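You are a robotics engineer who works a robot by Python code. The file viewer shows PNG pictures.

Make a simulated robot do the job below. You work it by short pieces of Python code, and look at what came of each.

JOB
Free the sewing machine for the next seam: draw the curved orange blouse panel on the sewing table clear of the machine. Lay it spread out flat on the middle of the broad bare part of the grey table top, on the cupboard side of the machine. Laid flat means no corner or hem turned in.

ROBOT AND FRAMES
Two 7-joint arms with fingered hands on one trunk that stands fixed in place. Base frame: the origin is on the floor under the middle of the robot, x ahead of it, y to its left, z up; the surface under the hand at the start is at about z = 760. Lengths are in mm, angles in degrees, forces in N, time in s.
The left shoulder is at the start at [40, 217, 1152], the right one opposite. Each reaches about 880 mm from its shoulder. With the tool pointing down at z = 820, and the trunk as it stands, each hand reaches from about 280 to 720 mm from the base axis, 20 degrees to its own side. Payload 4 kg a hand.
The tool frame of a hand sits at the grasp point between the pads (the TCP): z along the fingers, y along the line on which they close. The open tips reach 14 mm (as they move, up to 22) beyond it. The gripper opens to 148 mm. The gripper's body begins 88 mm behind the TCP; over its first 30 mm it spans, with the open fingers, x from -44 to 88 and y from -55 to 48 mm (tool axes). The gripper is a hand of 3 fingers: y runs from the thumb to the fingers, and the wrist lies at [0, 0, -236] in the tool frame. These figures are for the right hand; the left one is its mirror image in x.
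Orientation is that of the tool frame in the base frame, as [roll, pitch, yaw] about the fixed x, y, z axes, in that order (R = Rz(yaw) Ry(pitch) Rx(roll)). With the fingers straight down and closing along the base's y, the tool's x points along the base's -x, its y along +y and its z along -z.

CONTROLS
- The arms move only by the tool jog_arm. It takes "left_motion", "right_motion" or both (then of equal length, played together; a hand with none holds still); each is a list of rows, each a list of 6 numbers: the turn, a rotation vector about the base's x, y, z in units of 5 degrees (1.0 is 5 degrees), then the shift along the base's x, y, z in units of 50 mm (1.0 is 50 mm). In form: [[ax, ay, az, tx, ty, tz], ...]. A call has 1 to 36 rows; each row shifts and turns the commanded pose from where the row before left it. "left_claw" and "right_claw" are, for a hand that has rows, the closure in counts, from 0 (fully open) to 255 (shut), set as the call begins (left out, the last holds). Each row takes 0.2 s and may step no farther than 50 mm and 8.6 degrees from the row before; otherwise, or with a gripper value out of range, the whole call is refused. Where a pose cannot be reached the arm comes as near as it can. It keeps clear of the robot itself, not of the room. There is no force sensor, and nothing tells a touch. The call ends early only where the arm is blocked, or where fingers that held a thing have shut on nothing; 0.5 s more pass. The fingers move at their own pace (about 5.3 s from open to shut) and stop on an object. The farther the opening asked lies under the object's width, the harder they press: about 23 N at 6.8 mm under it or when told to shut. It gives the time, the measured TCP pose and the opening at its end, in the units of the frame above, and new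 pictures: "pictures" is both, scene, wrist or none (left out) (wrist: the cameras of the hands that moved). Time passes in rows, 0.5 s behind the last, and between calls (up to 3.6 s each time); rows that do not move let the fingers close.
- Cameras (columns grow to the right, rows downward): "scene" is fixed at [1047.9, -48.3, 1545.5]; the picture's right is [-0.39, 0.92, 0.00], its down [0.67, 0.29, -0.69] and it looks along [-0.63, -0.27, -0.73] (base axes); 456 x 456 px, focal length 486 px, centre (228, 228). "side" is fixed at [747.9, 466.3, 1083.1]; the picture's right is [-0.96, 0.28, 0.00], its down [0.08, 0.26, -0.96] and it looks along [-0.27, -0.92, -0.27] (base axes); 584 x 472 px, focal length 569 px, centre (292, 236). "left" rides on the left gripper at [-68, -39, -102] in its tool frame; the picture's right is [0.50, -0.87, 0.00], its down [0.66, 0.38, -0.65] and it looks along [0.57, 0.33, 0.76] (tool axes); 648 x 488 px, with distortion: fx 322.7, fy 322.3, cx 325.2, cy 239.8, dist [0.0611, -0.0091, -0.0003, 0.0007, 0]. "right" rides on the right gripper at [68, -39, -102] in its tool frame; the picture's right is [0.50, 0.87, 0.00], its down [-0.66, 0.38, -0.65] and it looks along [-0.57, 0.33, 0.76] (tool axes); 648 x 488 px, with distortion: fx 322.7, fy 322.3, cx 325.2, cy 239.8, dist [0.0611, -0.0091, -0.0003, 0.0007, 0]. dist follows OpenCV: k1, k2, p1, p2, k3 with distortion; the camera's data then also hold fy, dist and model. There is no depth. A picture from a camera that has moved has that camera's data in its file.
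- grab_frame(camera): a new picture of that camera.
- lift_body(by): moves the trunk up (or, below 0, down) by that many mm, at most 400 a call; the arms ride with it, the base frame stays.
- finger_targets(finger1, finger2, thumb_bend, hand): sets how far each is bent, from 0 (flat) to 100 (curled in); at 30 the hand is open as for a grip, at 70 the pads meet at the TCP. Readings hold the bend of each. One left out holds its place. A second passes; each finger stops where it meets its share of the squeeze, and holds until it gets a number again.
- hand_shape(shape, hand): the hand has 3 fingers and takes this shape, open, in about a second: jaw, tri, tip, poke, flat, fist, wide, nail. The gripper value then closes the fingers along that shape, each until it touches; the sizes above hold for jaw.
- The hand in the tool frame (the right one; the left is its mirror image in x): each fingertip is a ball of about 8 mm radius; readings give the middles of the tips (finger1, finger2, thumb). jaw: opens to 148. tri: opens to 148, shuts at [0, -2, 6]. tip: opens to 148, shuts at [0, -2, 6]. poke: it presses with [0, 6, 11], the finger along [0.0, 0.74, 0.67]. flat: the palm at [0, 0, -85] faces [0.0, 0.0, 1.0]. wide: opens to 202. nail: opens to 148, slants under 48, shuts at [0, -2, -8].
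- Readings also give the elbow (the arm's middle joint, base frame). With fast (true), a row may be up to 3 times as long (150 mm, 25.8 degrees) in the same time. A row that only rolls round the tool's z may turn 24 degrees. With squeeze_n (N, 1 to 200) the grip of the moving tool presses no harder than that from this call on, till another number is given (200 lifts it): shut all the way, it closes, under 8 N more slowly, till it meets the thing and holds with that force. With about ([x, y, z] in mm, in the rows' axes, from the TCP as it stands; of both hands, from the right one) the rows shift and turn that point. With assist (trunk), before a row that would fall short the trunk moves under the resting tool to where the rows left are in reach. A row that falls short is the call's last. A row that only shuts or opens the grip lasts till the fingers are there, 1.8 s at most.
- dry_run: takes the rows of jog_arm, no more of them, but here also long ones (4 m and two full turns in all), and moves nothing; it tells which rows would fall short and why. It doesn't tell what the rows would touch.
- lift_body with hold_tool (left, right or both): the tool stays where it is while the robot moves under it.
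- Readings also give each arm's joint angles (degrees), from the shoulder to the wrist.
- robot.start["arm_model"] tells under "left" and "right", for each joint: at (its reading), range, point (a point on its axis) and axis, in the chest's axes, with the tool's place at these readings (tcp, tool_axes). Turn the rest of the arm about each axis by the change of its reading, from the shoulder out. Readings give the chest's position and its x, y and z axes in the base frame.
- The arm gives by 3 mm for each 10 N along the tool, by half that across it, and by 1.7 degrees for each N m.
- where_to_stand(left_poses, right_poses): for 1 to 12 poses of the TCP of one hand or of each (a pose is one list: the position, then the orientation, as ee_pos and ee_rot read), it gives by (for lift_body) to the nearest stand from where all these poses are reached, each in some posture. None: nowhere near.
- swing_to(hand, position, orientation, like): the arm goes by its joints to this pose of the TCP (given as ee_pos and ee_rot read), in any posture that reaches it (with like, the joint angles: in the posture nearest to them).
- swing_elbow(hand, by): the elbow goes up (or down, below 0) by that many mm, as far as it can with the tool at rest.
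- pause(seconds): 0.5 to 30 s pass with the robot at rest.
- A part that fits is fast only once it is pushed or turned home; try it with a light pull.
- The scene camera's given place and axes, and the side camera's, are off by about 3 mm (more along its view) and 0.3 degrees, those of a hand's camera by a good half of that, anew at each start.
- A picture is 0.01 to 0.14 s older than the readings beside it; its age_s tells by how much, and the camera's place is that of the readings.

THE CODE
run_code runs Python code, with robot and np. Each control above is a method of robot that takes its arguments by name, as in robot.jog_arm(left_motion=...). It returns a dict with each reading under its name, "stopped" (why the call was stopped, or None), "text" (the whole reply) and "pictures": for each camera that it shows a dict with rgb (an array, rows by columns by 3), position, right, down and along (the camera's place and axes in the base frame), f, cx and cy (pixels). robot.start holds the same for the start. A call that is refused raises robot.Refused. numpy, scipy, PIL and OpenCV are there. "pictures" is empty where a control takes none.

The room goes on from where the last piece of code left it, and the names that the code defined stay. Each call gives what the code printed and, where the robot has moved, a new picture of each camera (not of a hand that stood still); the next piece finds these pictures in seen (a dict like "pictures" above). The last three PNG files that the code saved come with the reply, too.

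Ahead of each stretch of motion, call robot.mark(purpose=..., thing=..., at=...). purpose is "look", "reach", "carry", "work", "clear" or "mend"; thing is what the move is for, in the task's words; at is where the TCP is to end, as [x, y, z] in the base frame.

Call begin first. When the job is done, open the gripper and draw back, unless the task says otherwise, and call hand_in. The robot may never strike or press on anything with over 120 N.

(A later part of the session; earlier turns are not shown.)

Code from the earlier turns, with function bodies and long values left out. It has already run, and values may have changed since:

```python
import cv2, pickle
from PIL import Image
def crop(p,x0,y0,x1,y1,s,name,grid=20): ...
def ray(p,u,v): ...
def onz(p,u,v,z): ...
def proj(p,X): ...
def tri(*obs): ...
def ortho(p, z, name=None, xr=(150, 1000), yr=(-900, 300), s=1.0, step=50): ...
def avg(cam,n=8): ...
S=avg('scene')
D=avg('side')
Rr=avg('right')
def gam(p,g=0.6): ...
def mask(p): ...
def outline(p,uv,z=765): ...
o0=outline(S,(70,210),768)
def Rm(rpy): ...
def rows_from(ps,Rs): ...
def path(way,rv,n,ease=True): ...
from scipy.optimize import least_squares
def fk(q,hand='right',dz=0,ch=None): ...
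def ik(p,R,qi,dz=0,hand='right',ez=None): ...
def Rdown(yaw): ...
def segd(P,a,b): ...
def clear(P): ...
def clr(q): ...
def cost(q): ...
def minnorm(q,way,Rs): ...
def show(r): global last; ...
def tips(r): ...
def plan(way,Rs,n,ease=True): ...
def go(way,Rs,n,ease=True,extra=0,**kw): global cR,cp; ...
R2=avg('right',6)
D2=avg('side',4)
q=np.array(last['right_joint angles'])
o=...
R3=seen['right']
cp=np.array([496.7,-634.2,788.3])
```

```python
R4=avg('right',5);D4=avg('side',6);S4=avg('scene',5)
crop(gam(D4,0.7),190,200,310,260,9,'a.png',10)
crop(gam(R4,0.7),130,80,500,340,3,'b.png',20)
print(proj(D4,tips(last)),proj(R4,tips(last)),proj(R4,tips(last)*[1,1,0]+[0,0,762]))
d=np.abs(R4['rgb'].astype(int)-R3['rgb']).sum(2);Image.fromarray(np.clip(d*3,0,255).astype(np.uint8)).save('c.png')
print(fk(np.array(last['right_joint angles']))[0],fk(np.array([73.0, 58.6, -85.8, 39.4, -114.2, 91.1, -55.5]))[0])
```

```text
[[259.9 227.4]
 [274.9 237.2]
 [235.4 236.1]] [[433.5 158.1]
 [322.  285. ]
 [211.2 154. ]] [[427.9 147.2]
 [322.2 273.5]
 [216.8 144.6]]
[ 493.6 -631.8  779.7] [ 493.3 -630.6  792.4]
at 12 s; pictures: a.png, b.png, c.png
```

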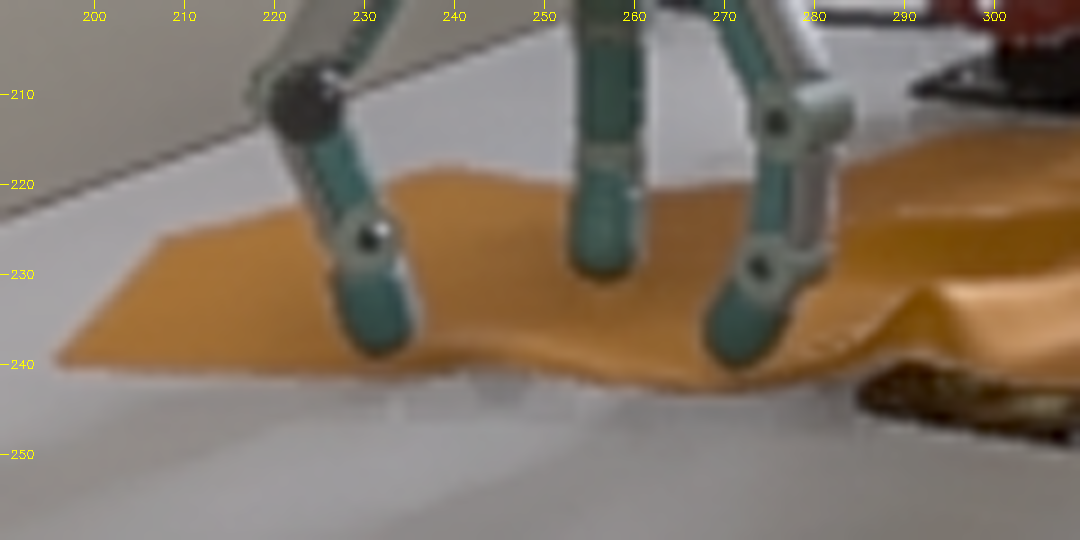

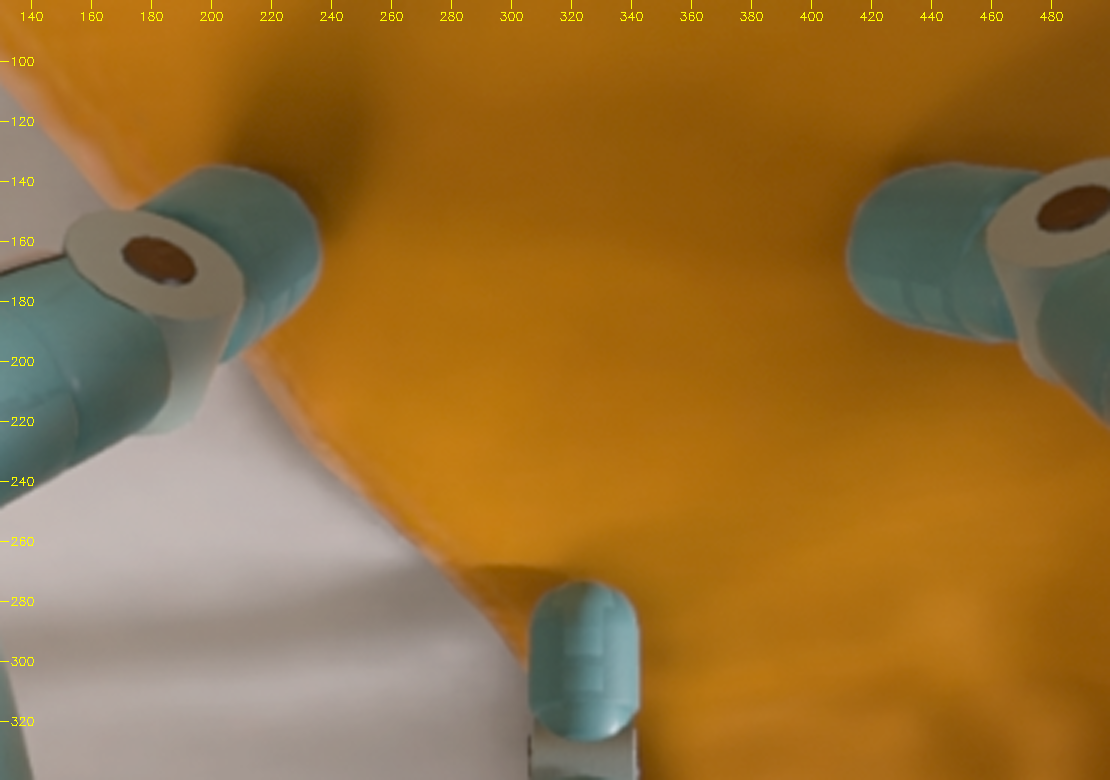

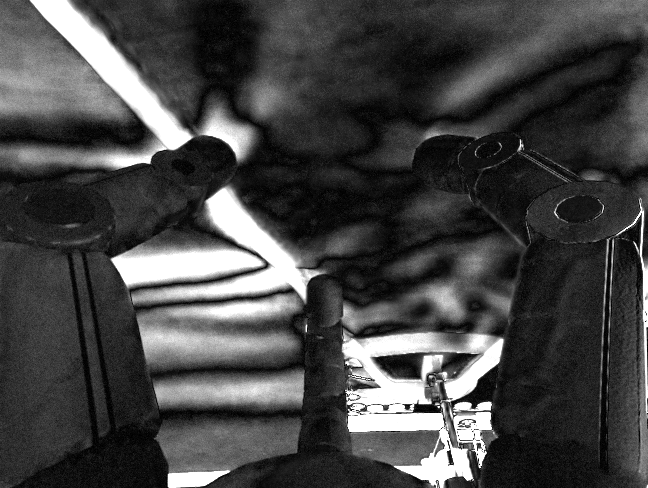

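```python
robot.mark(purpose='work',thing='curved orange blouse panel',at=[537,-604,772])
r=go([[497.5,-633.6,772.3],[537,-604,772.3]],[Rdown(99),Rdown(99)],8)
```

```text
None 14.0
right_ee_pos [537.1, -603.5, 775.1]
right_ee_rot [179.9, 0.1, -81.5]
right_width 75.5
right_bend [50.0, 49.0, 49.0]
right_fingertips [[37.9, 22.9, 6.1], [-40.9, 22.4, 5.6], [1.1, -46.2, 6.3]]
right_joint angles [73.7, 47.1, -86.3, 23.3, -113.7, 91.2, -60.1]
right_elbow [298.6, -463.0, 1075.4]
chest position [3.6, -2.1, 1151.5]
tips [[ 520.  -644.4  769. ]
 [ 508.9 -566.4  769.6]
 [ 582.9 -597.7  768.7]]
at 14 s; pictures: scene, right, side
```

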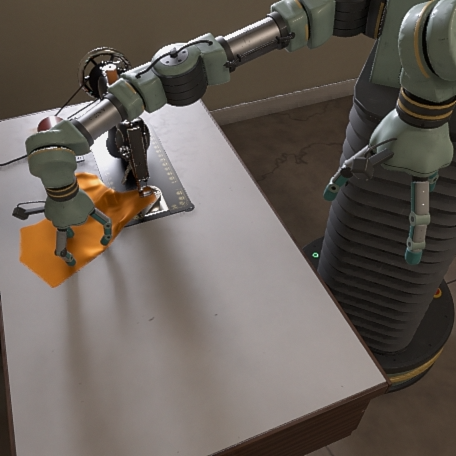

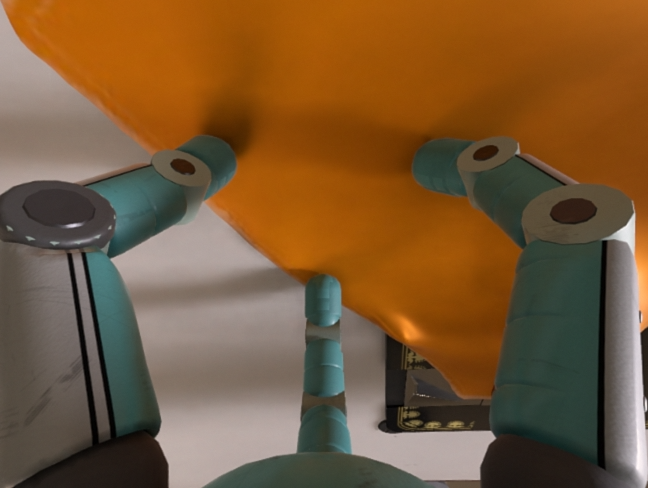

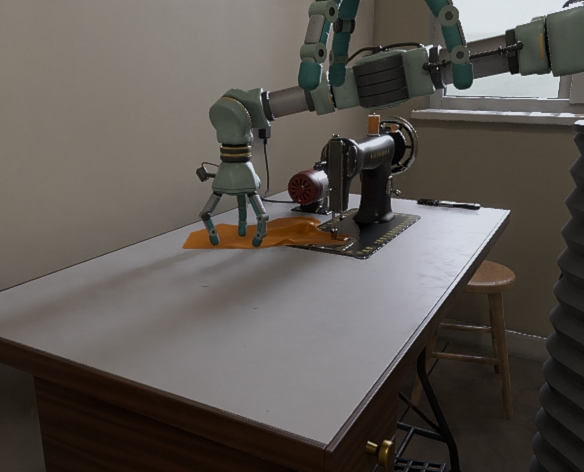

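```python
R5=avg('right',4);D5=avg('side',6);S5=avg('scene',6)
a=ortho(gam(S4,0.8),765,None,xr=(230,700),yr=(-850,-450),s=1.8);b=ortho(gam(S5,0.8),765,None,xr=(230,700),yr=(-850,-450),s=1.8)
Image.fromarray(np.hstack([a,b])).save('a.png')
crop(gam(D5,0.8),180,200,360,260,7,'b.png',10)
crop(gam(S5),100,150,180,230,12,'c.png',10)
```

```text
at 14 s; pictures: a.png, b.png, c.png
```

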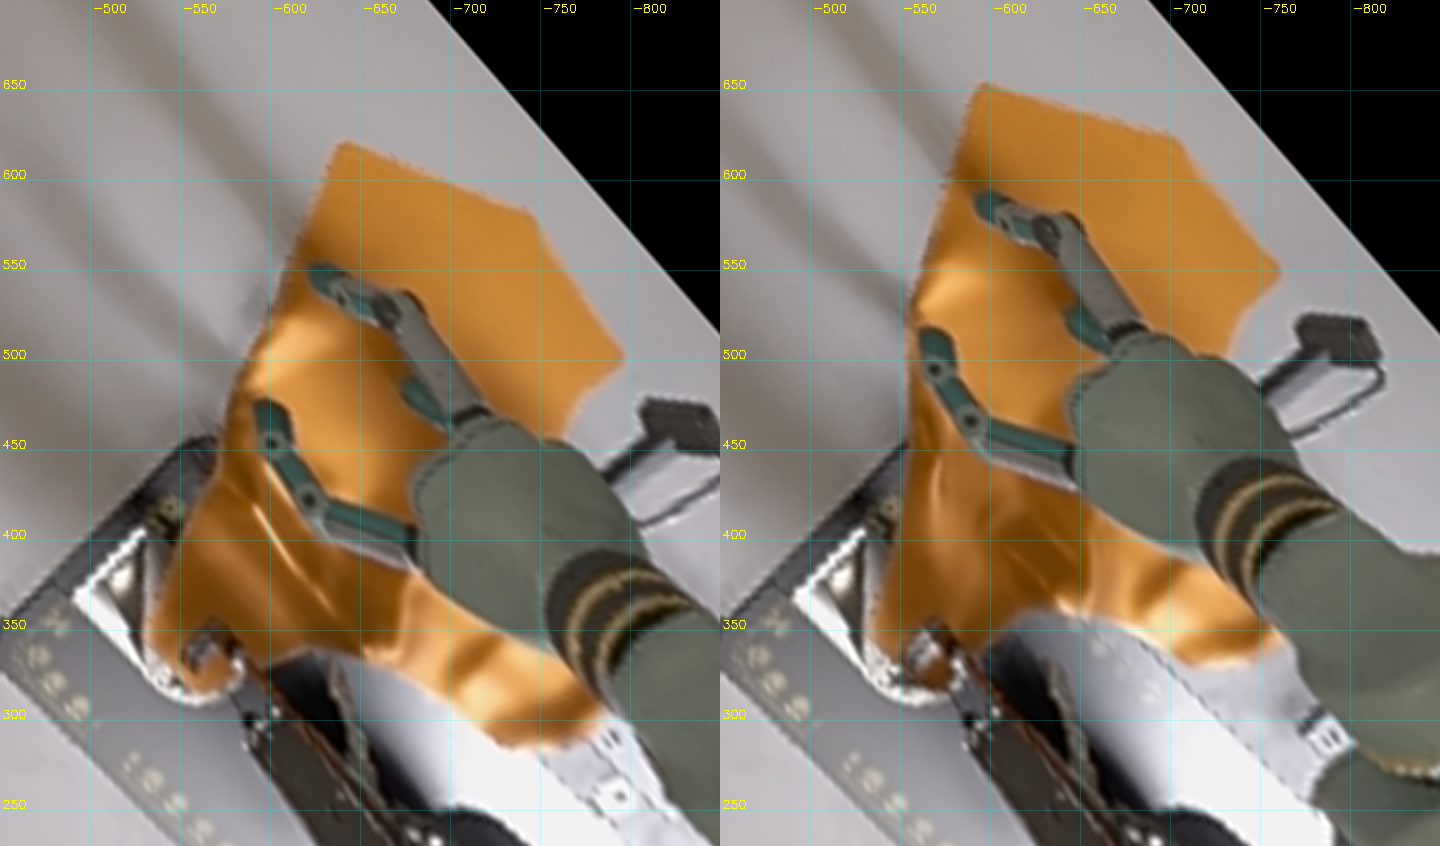

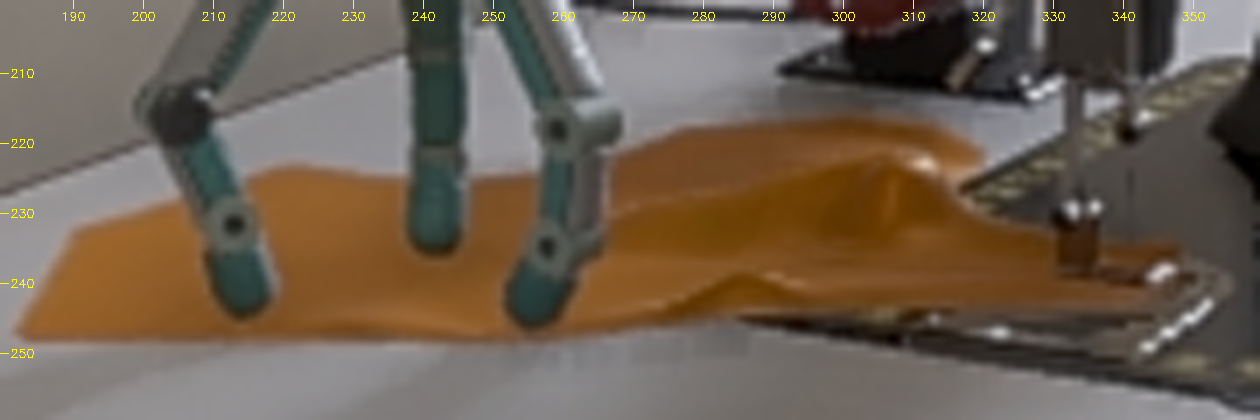

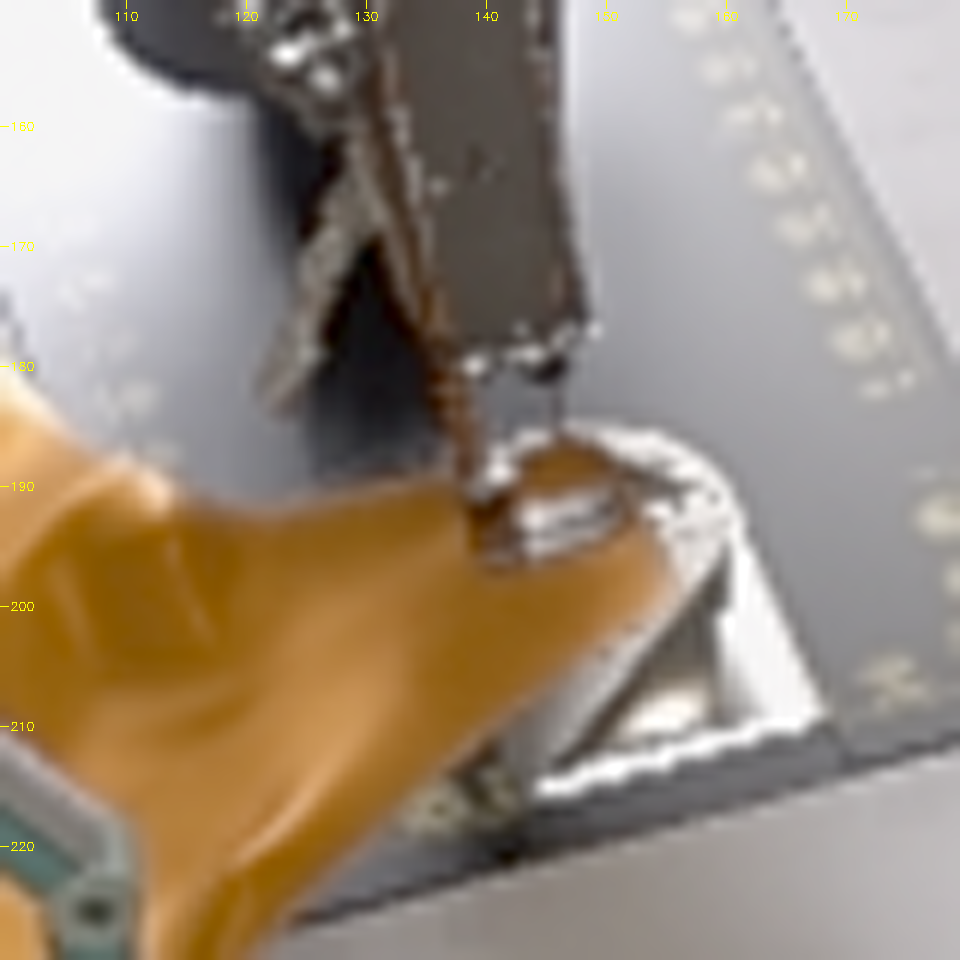

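```python
robot.mark(purpose='work',thing='curved orange blouse panel',at=[561,-572,772])
r=go([[561,-572,772.3]],[Rdown(110)],7)
R6=avg('right',4);D6=avg('side',6);S6=avg('scene',6)
a=ortho(gam(S5,0.8),765,None,xr=(230,700),yr=(-850,-450),s=1.8);b=ortho(gam(S6,0.8),765,None,xr=(230,700),yr=(-850,-450),s=1.8)
Image.fromarray(np.hstack([a,b])).save('a.png')
crop(gam(D6,0.8),170,200,360,270,7,'b.png',10)
crop(gam(S6),100,150,180,230,12,'c.png',10)
```

```text
None 16.1
right_ee_pos [560.5, -572.8, 774.7]
right_ee_rot [179.7, 0.2, -70.5]
right_width 75.3
right_bend [50.0, 49.0, 49.0]
right_fingertips [[40.0, 21.3, 6.3], [-40.3, 22.7, 6.0], [1.1, -46.2, 6.3]]
right_joint angles [74.7, 43.1, -87.5, 21.9, -113.9, 91.6, -68.4]
right_elbow [317.3, -443.6, 1077.3]
chest position [3.9, -2.2, 1151.5]
tips [[ 553.7 -617.6  768.4]
 [ 525.6 -542.4  769. ]
 [ 604.4 -558.4  768.2]]
at 16 s; pictures: scene, right, side, a.png, b.png, c.png
```

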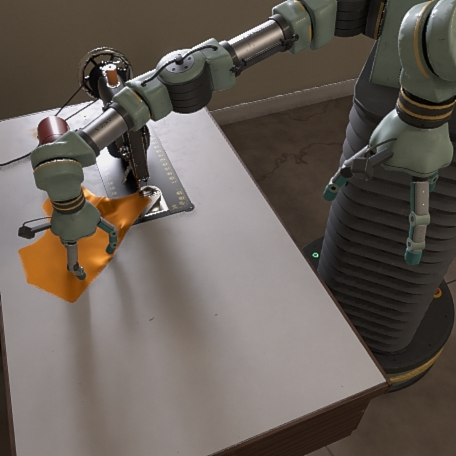

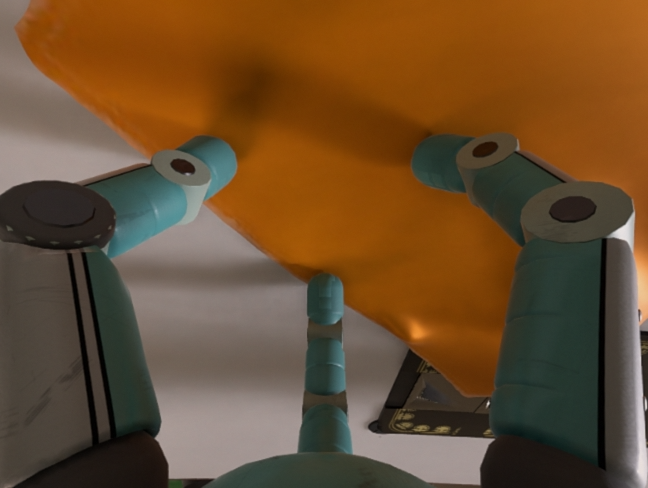

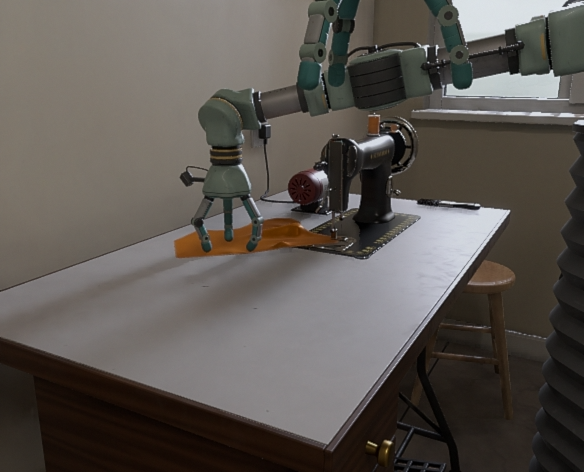

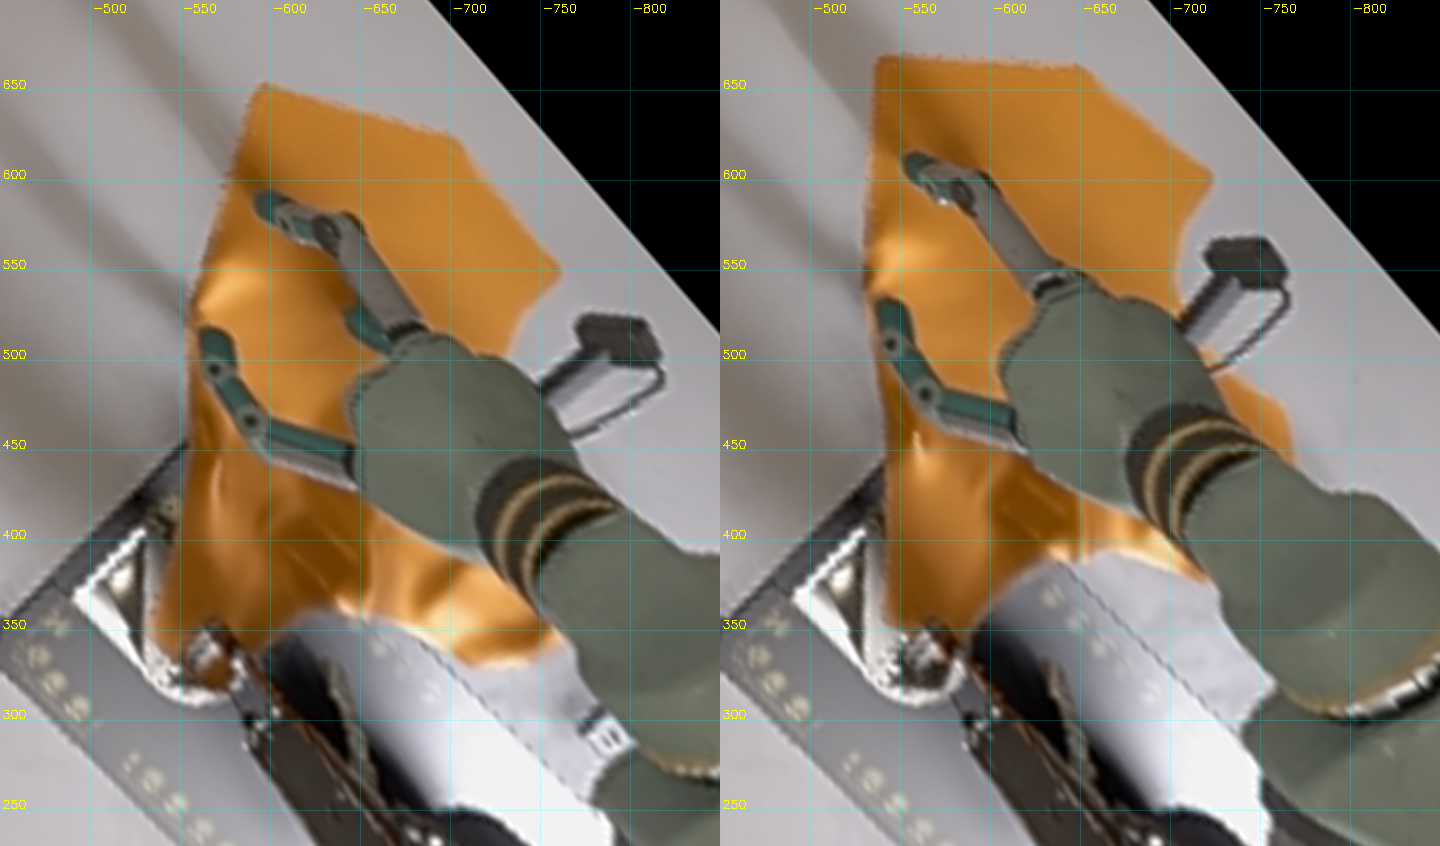

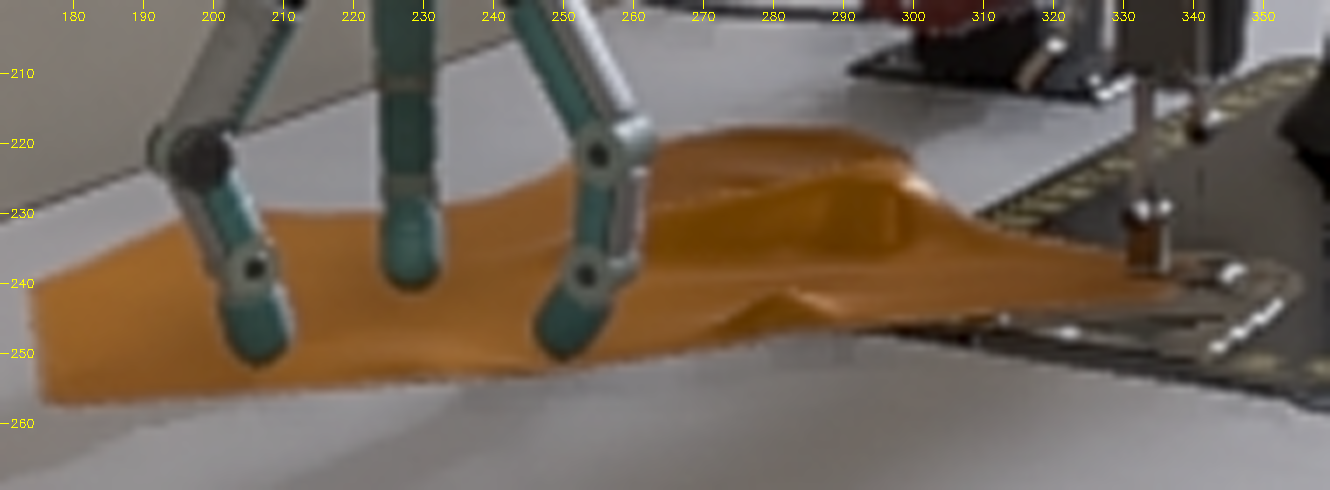

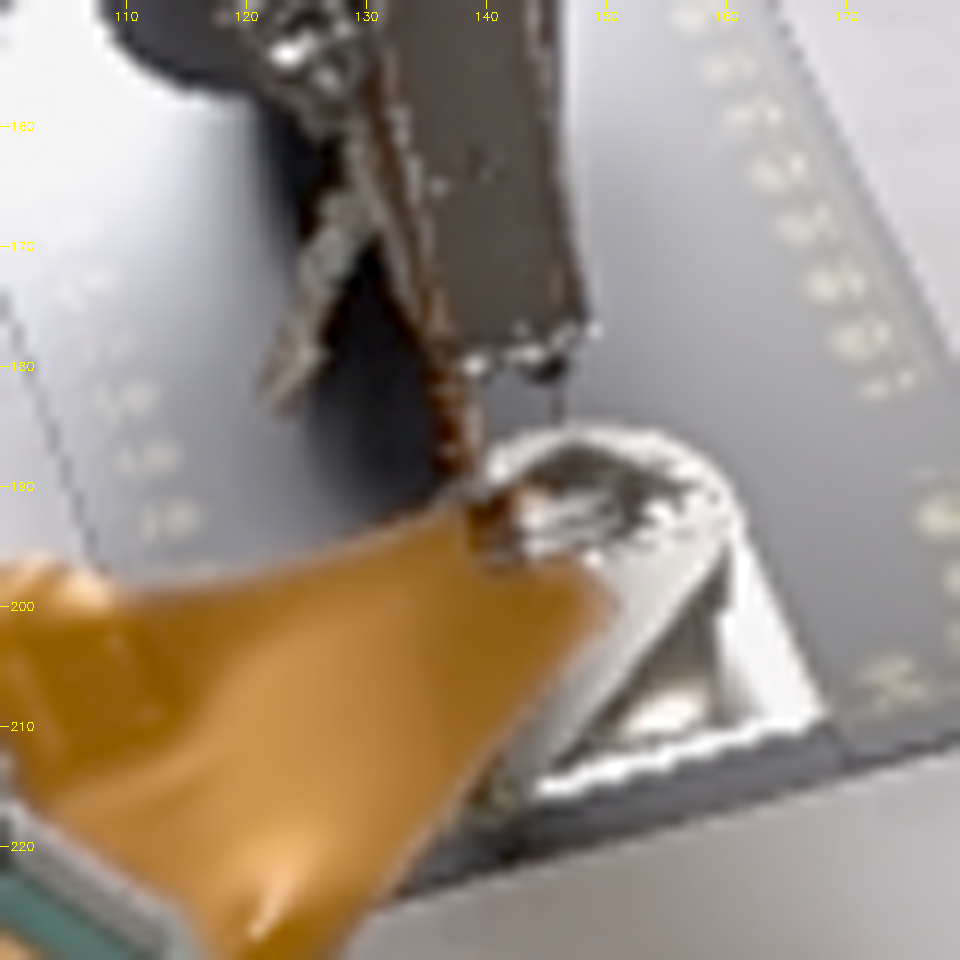

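```python
robot.mark(purpose='carry',thing='curved orange blouse panel',at=[636,-286,772])
r=go([[581,-537,772.1],[605,-475,772.1]],[Rdown(119),Rdown(124)],12)
R7=avg('right',3);D7=avg('side',5);S7=avg('scene',5)
ortho(gam(S7,0.8),765,'a.png',xr=(280,780),yr=(-800,-350),s=1.8)
crop(gam(D7,0.8),140,200,360,290,6,'b.png',10)
```

```text
None 18.9
right_ee_pos [605.3, -476.5, 775.2]
right_ee_rot [179.9, 0.2, -56.5]
right_width 75.8
right_bend [50.0, 49.0, 49.0]
right_fingertips [[38.7, 22.9, 5.6], [-40.3, 22.7, 6.0], [1.1, -46.2, 6.3]]
right_joint angles [76.3, 38.2, -89.7, 32.9, -116.0, 91.2, -66.1]
right_elbow [336.5, -418.9, 1080.2]
chest position [4.5, -1.9, 1151.1]
tips [[ 607.5 -521.4  769.5]
 [ 564.1 -455.4  769.4]
 [ 644.4 -451.9  768.8]]
at 19 s; pictures: scene, right, side, a.png, b.png
```

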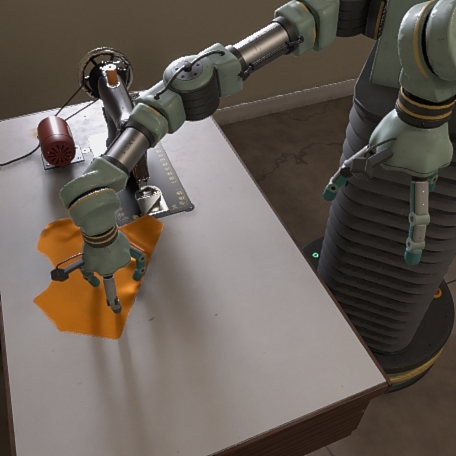

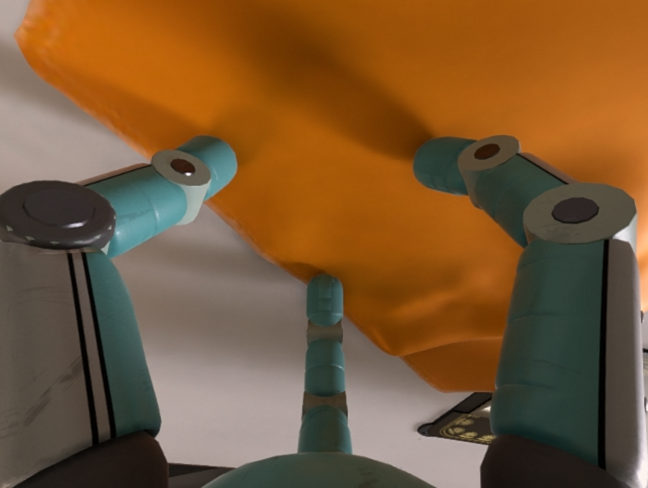

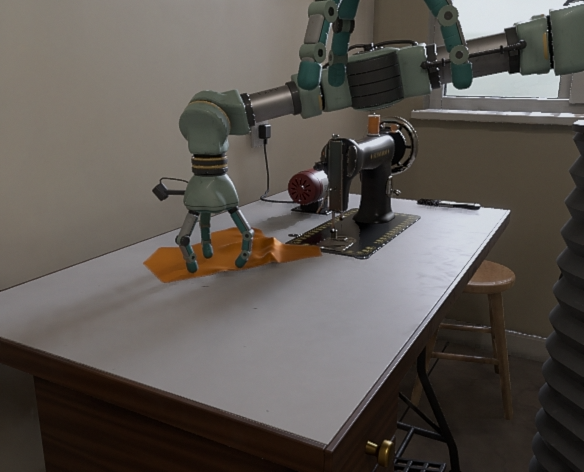

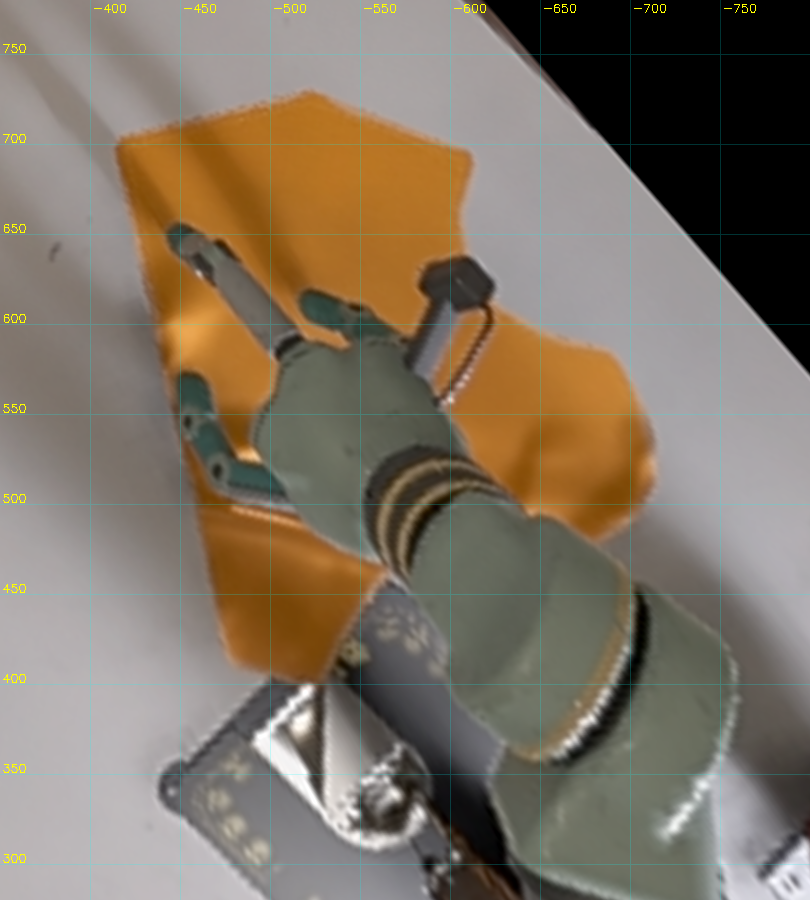

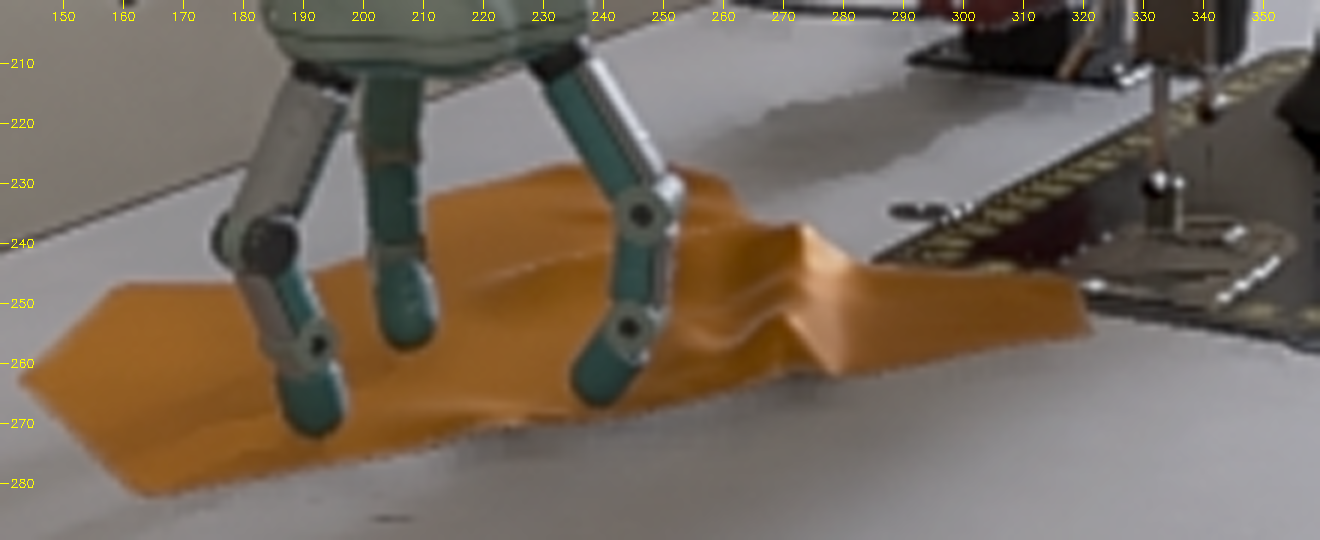

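```python
robot.mark(purpose='carry',thing='curved orange blouse panel',at=[639,-277,772])
r=go([[639,-277,772.1]],[Rdown(124)],16)
R8=avg('right',3);D8=avg('side',5);S8=avg('scene',5)
ortho(gam(S8,0.8),765,'a.png',xr=(330,830),yr=(-600,-150),s=1.8)
crop(gam(D8,0.8),100,230,360,350,5,'b.png',10)
```

```text
None 22.7
right_ee_pos [639.4, -275.2, 775.6]
right_ee_rot [-179.8, 0.0, -56.3]
right_width 75.8
right_bend [50.0, 50.0, 49.0]
right_fingertips [[39.6, 22.3, 5.6], [-40.3, 22.7, 6.0], [1.1, -46.2, 6.3]]
right_joint angles [77.6, 26.2, -91.6, 48.1, -121.2, 91.8, -38.4]
right_elbow [372.3, -348.6, 1079.1]
chest position [4.6, -1.6, 1151.1]
tips [[ 642.8 -320.5  769.9]
 [ 598.2 -254.3  769.5]
 [ 678.5 -250.5  769.5]]
at 23 s; pictures: scene, right, side, a.png, b.png
```

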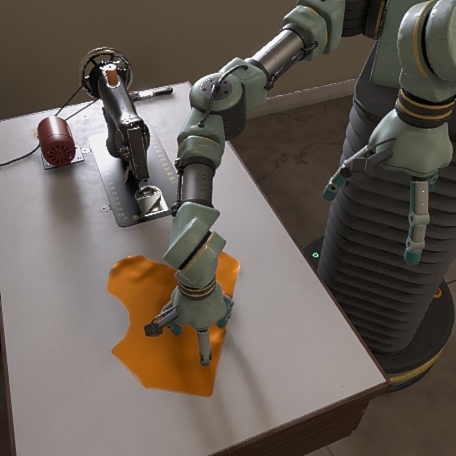

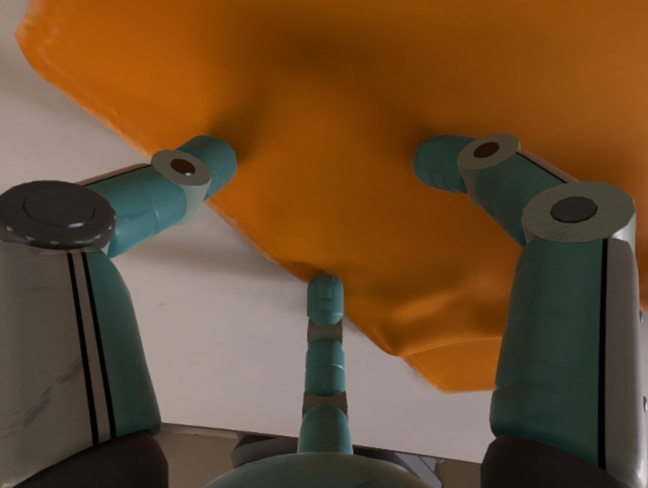

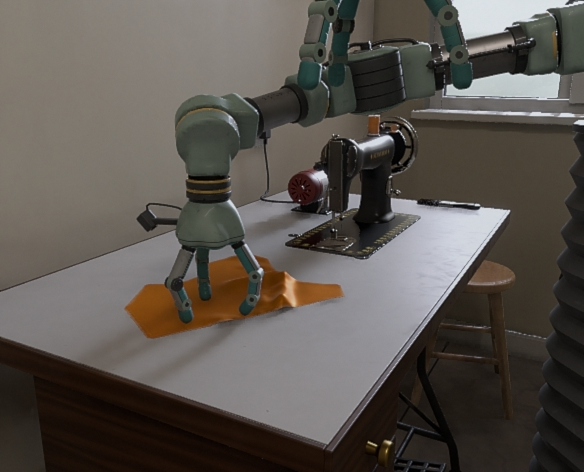

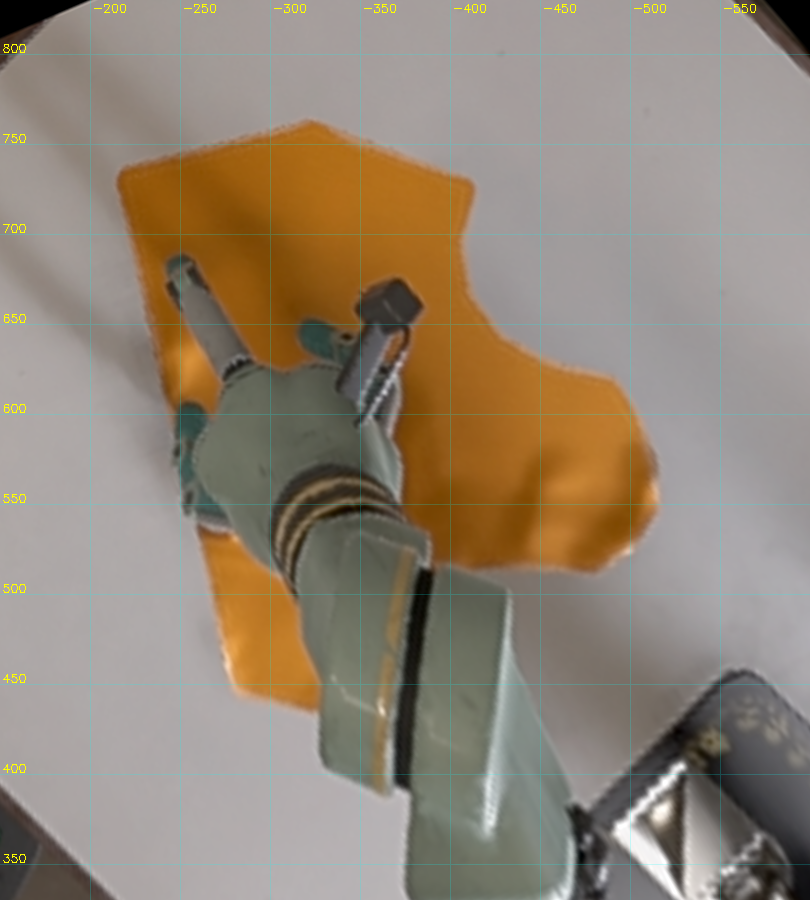

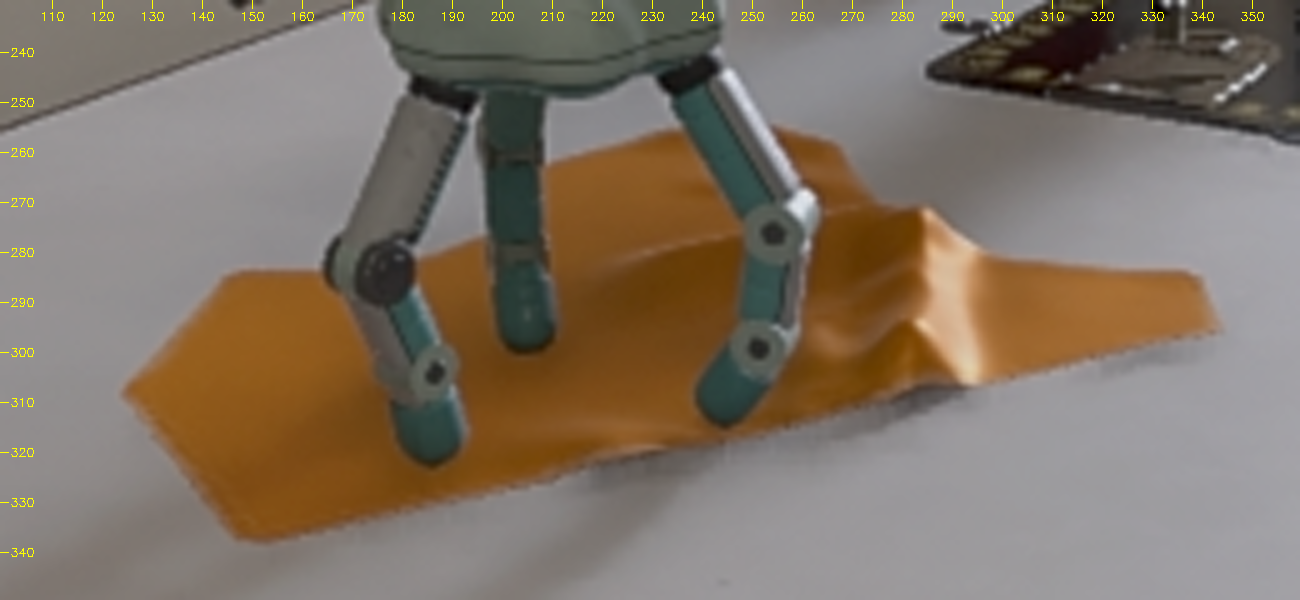

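```python
robot.mark(purpose='clear',thing='curved orange blouse panel',at=[570,-370,1010])
r=go([[639,-277,800],[620,-305,900],[570,-370,1010]],[Rdown(124)]*3,14,right_claw=0)
R9=avg('right',4);D9=avg('side',6);S9=avg('scene',6)
ortho(gam(S9,0.8),763,'a.png',xr=(250,1020),yr=(-780,80),s=1.2)
crop(gam(D9,0.8),100,230,360,350,5,'b.png',10)
crop(gam(S9,0.8),90,230,260,410,6,'c.png',20)
o9=outline(S9,(180,320),766);print(o9[1:])
```

```text
None 25.9
right_ee_pos [569.3, -369.1, 1009.2]
right_ee_rot [-179.5, 0.1, -56.3]
right_width 147.6
right_bend [30.0, 30.0, 30.0]
right_fingertips [[70.9, 40.7, 5.7], [-70.8, 40.6, 6.7], [-0.3, -82.2, 6.4]]
right_joint angles [104.5, 47.1, -97.0, 73.6, -121.2, 117.6, -46.9]
right_elbow [301.5, -462.0, 1216.0]
chest position [5.6, -2.5, 1151.8]
tips [[ 574.8 -450.6 1003. ]
 [ 496.3 -332.7 1002.3]
 [ 637.6 -323.2 1003.5]]
(56452.41037514387, (609.3262637484564, -347.9073038358795))
at 26 s; pictures: scene, right, side, a.png, b.png, c.png
```

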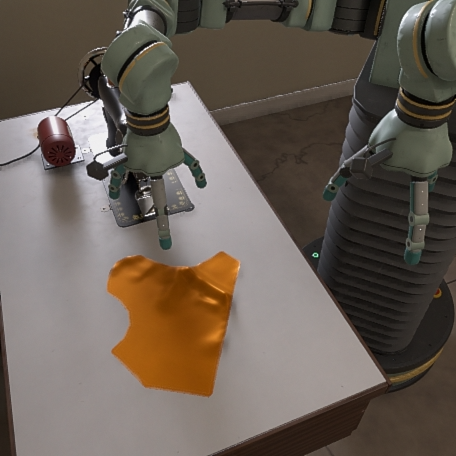

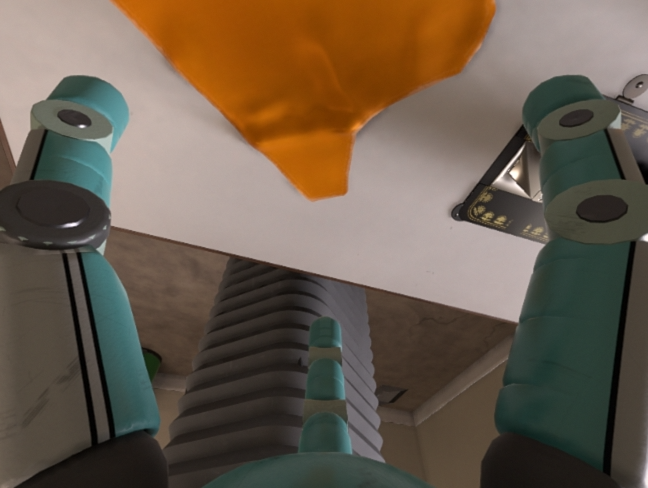

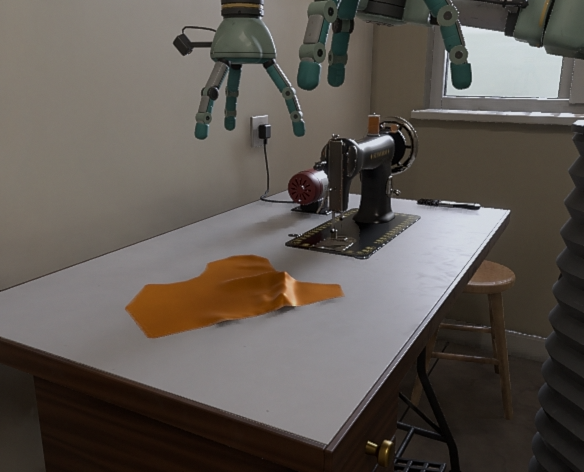

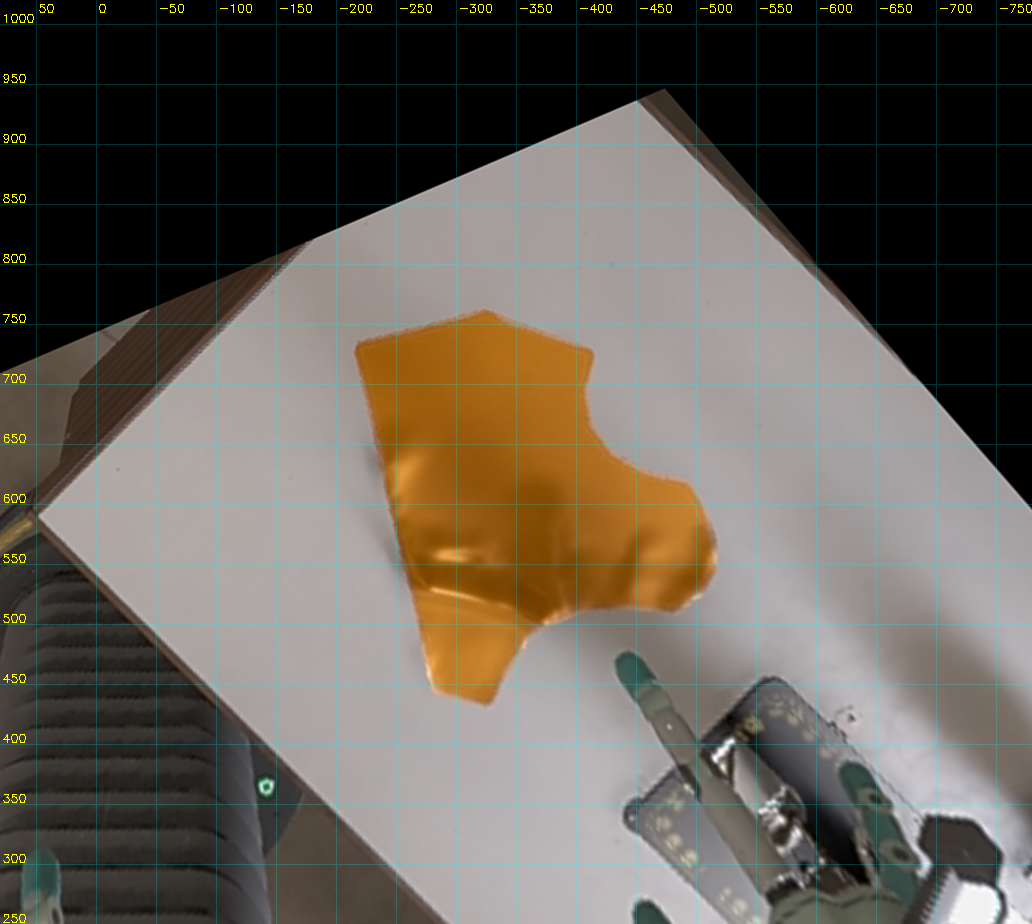

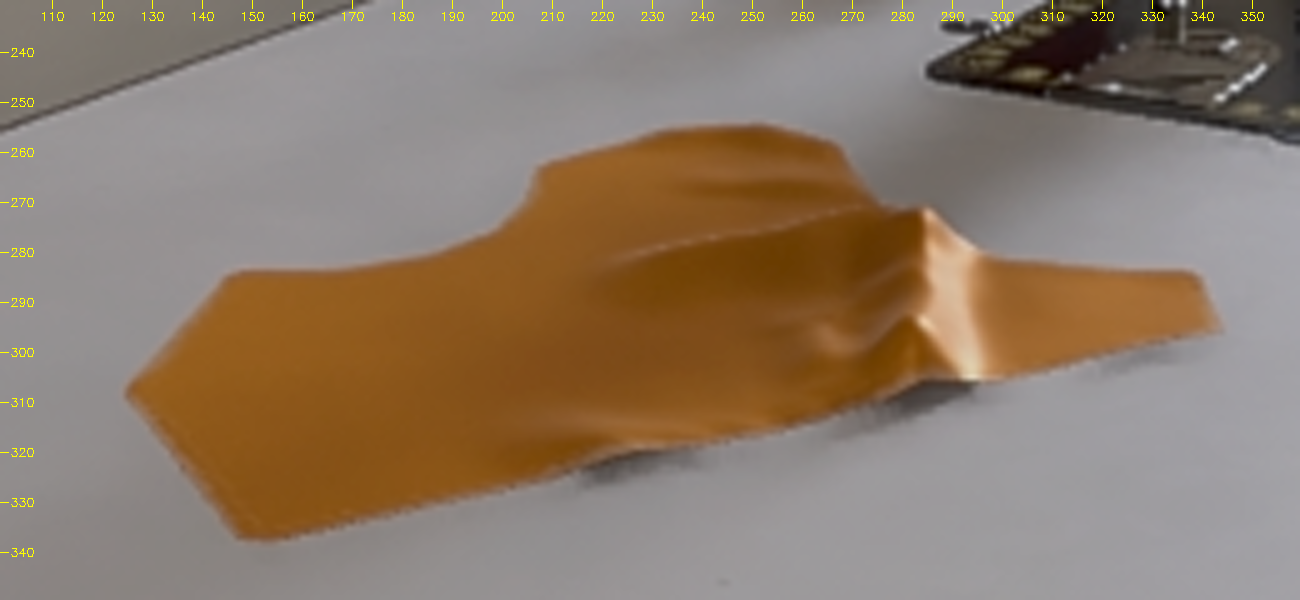

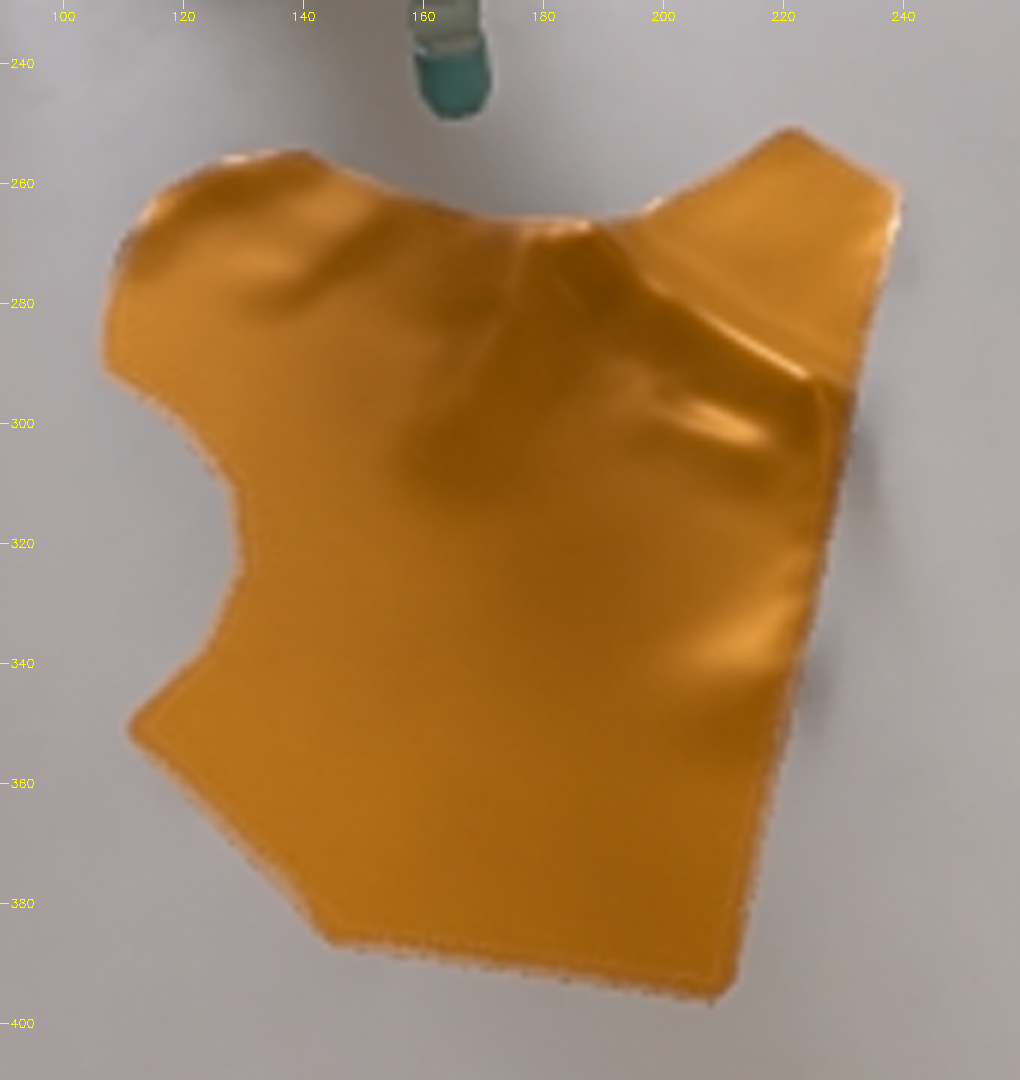

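```python
from scipy.spatial import cKDTree
a=o0[0]-o0[2];b=o9[0]-o9[2];T=cKDTree(b)
def tf(x):
    c,s=np.cos(x[0]),np.sin(x[0]);return a@np.array([[c,s],[-s,c]])+x[1:]
s=least_squares(lambda x:T.query(tf(x))[0],[np.radians(34),0,0],loss='soft_l1');print(np.degrees(s.x[0]),np.percentile(s.fun,[50,90,100]))
im=np.full((900,900,3),255,np.uint8)
for pts,c in((tf(s.x),(0,0,255)),(b,(255,0,0))):
    cv2.polylines(im,[(450-2*pts[:,::-1]).astype(np.int32)],True,c,1)
Image.fromarray(im).save('a.png')
U=(o9[0]-[587,52])@np.array([[-.7071,.7071],[-.7071,-.7071]]);print('extent from table end / front edge',U.min(0),U.max(0),'bare part 528 x 602')
print('ridge',tri((S9,224,292),(D9,283,293)),'corner',tri((S9,110.5,350.5),(D9,146,284)))
d=np.abs(D9['rgb'].astype(int)-D['rgb']).sum(2);Image.fromarray(np.clip(d*3,0,255).astype(np.uint8)).resize((1168,944)).save('b.png')
crop(gam(R9,0.8),200,0,520,220,3,'c.png',20)
```

```text
35.038341489203525 [ 1.7  8.3 29.1]
extent from table end / front edge [ 86.  138.2] [432.1 427.2] bare part 528 x 602
ridge (array([ 541.8, -273.9,  781.1]), [0.8, 0.8]) corner (array([ 728.3, -413.8,  764.5]), [1.1, 1.1])
at 26 s; pictures: a.png, b.png, c.png
```

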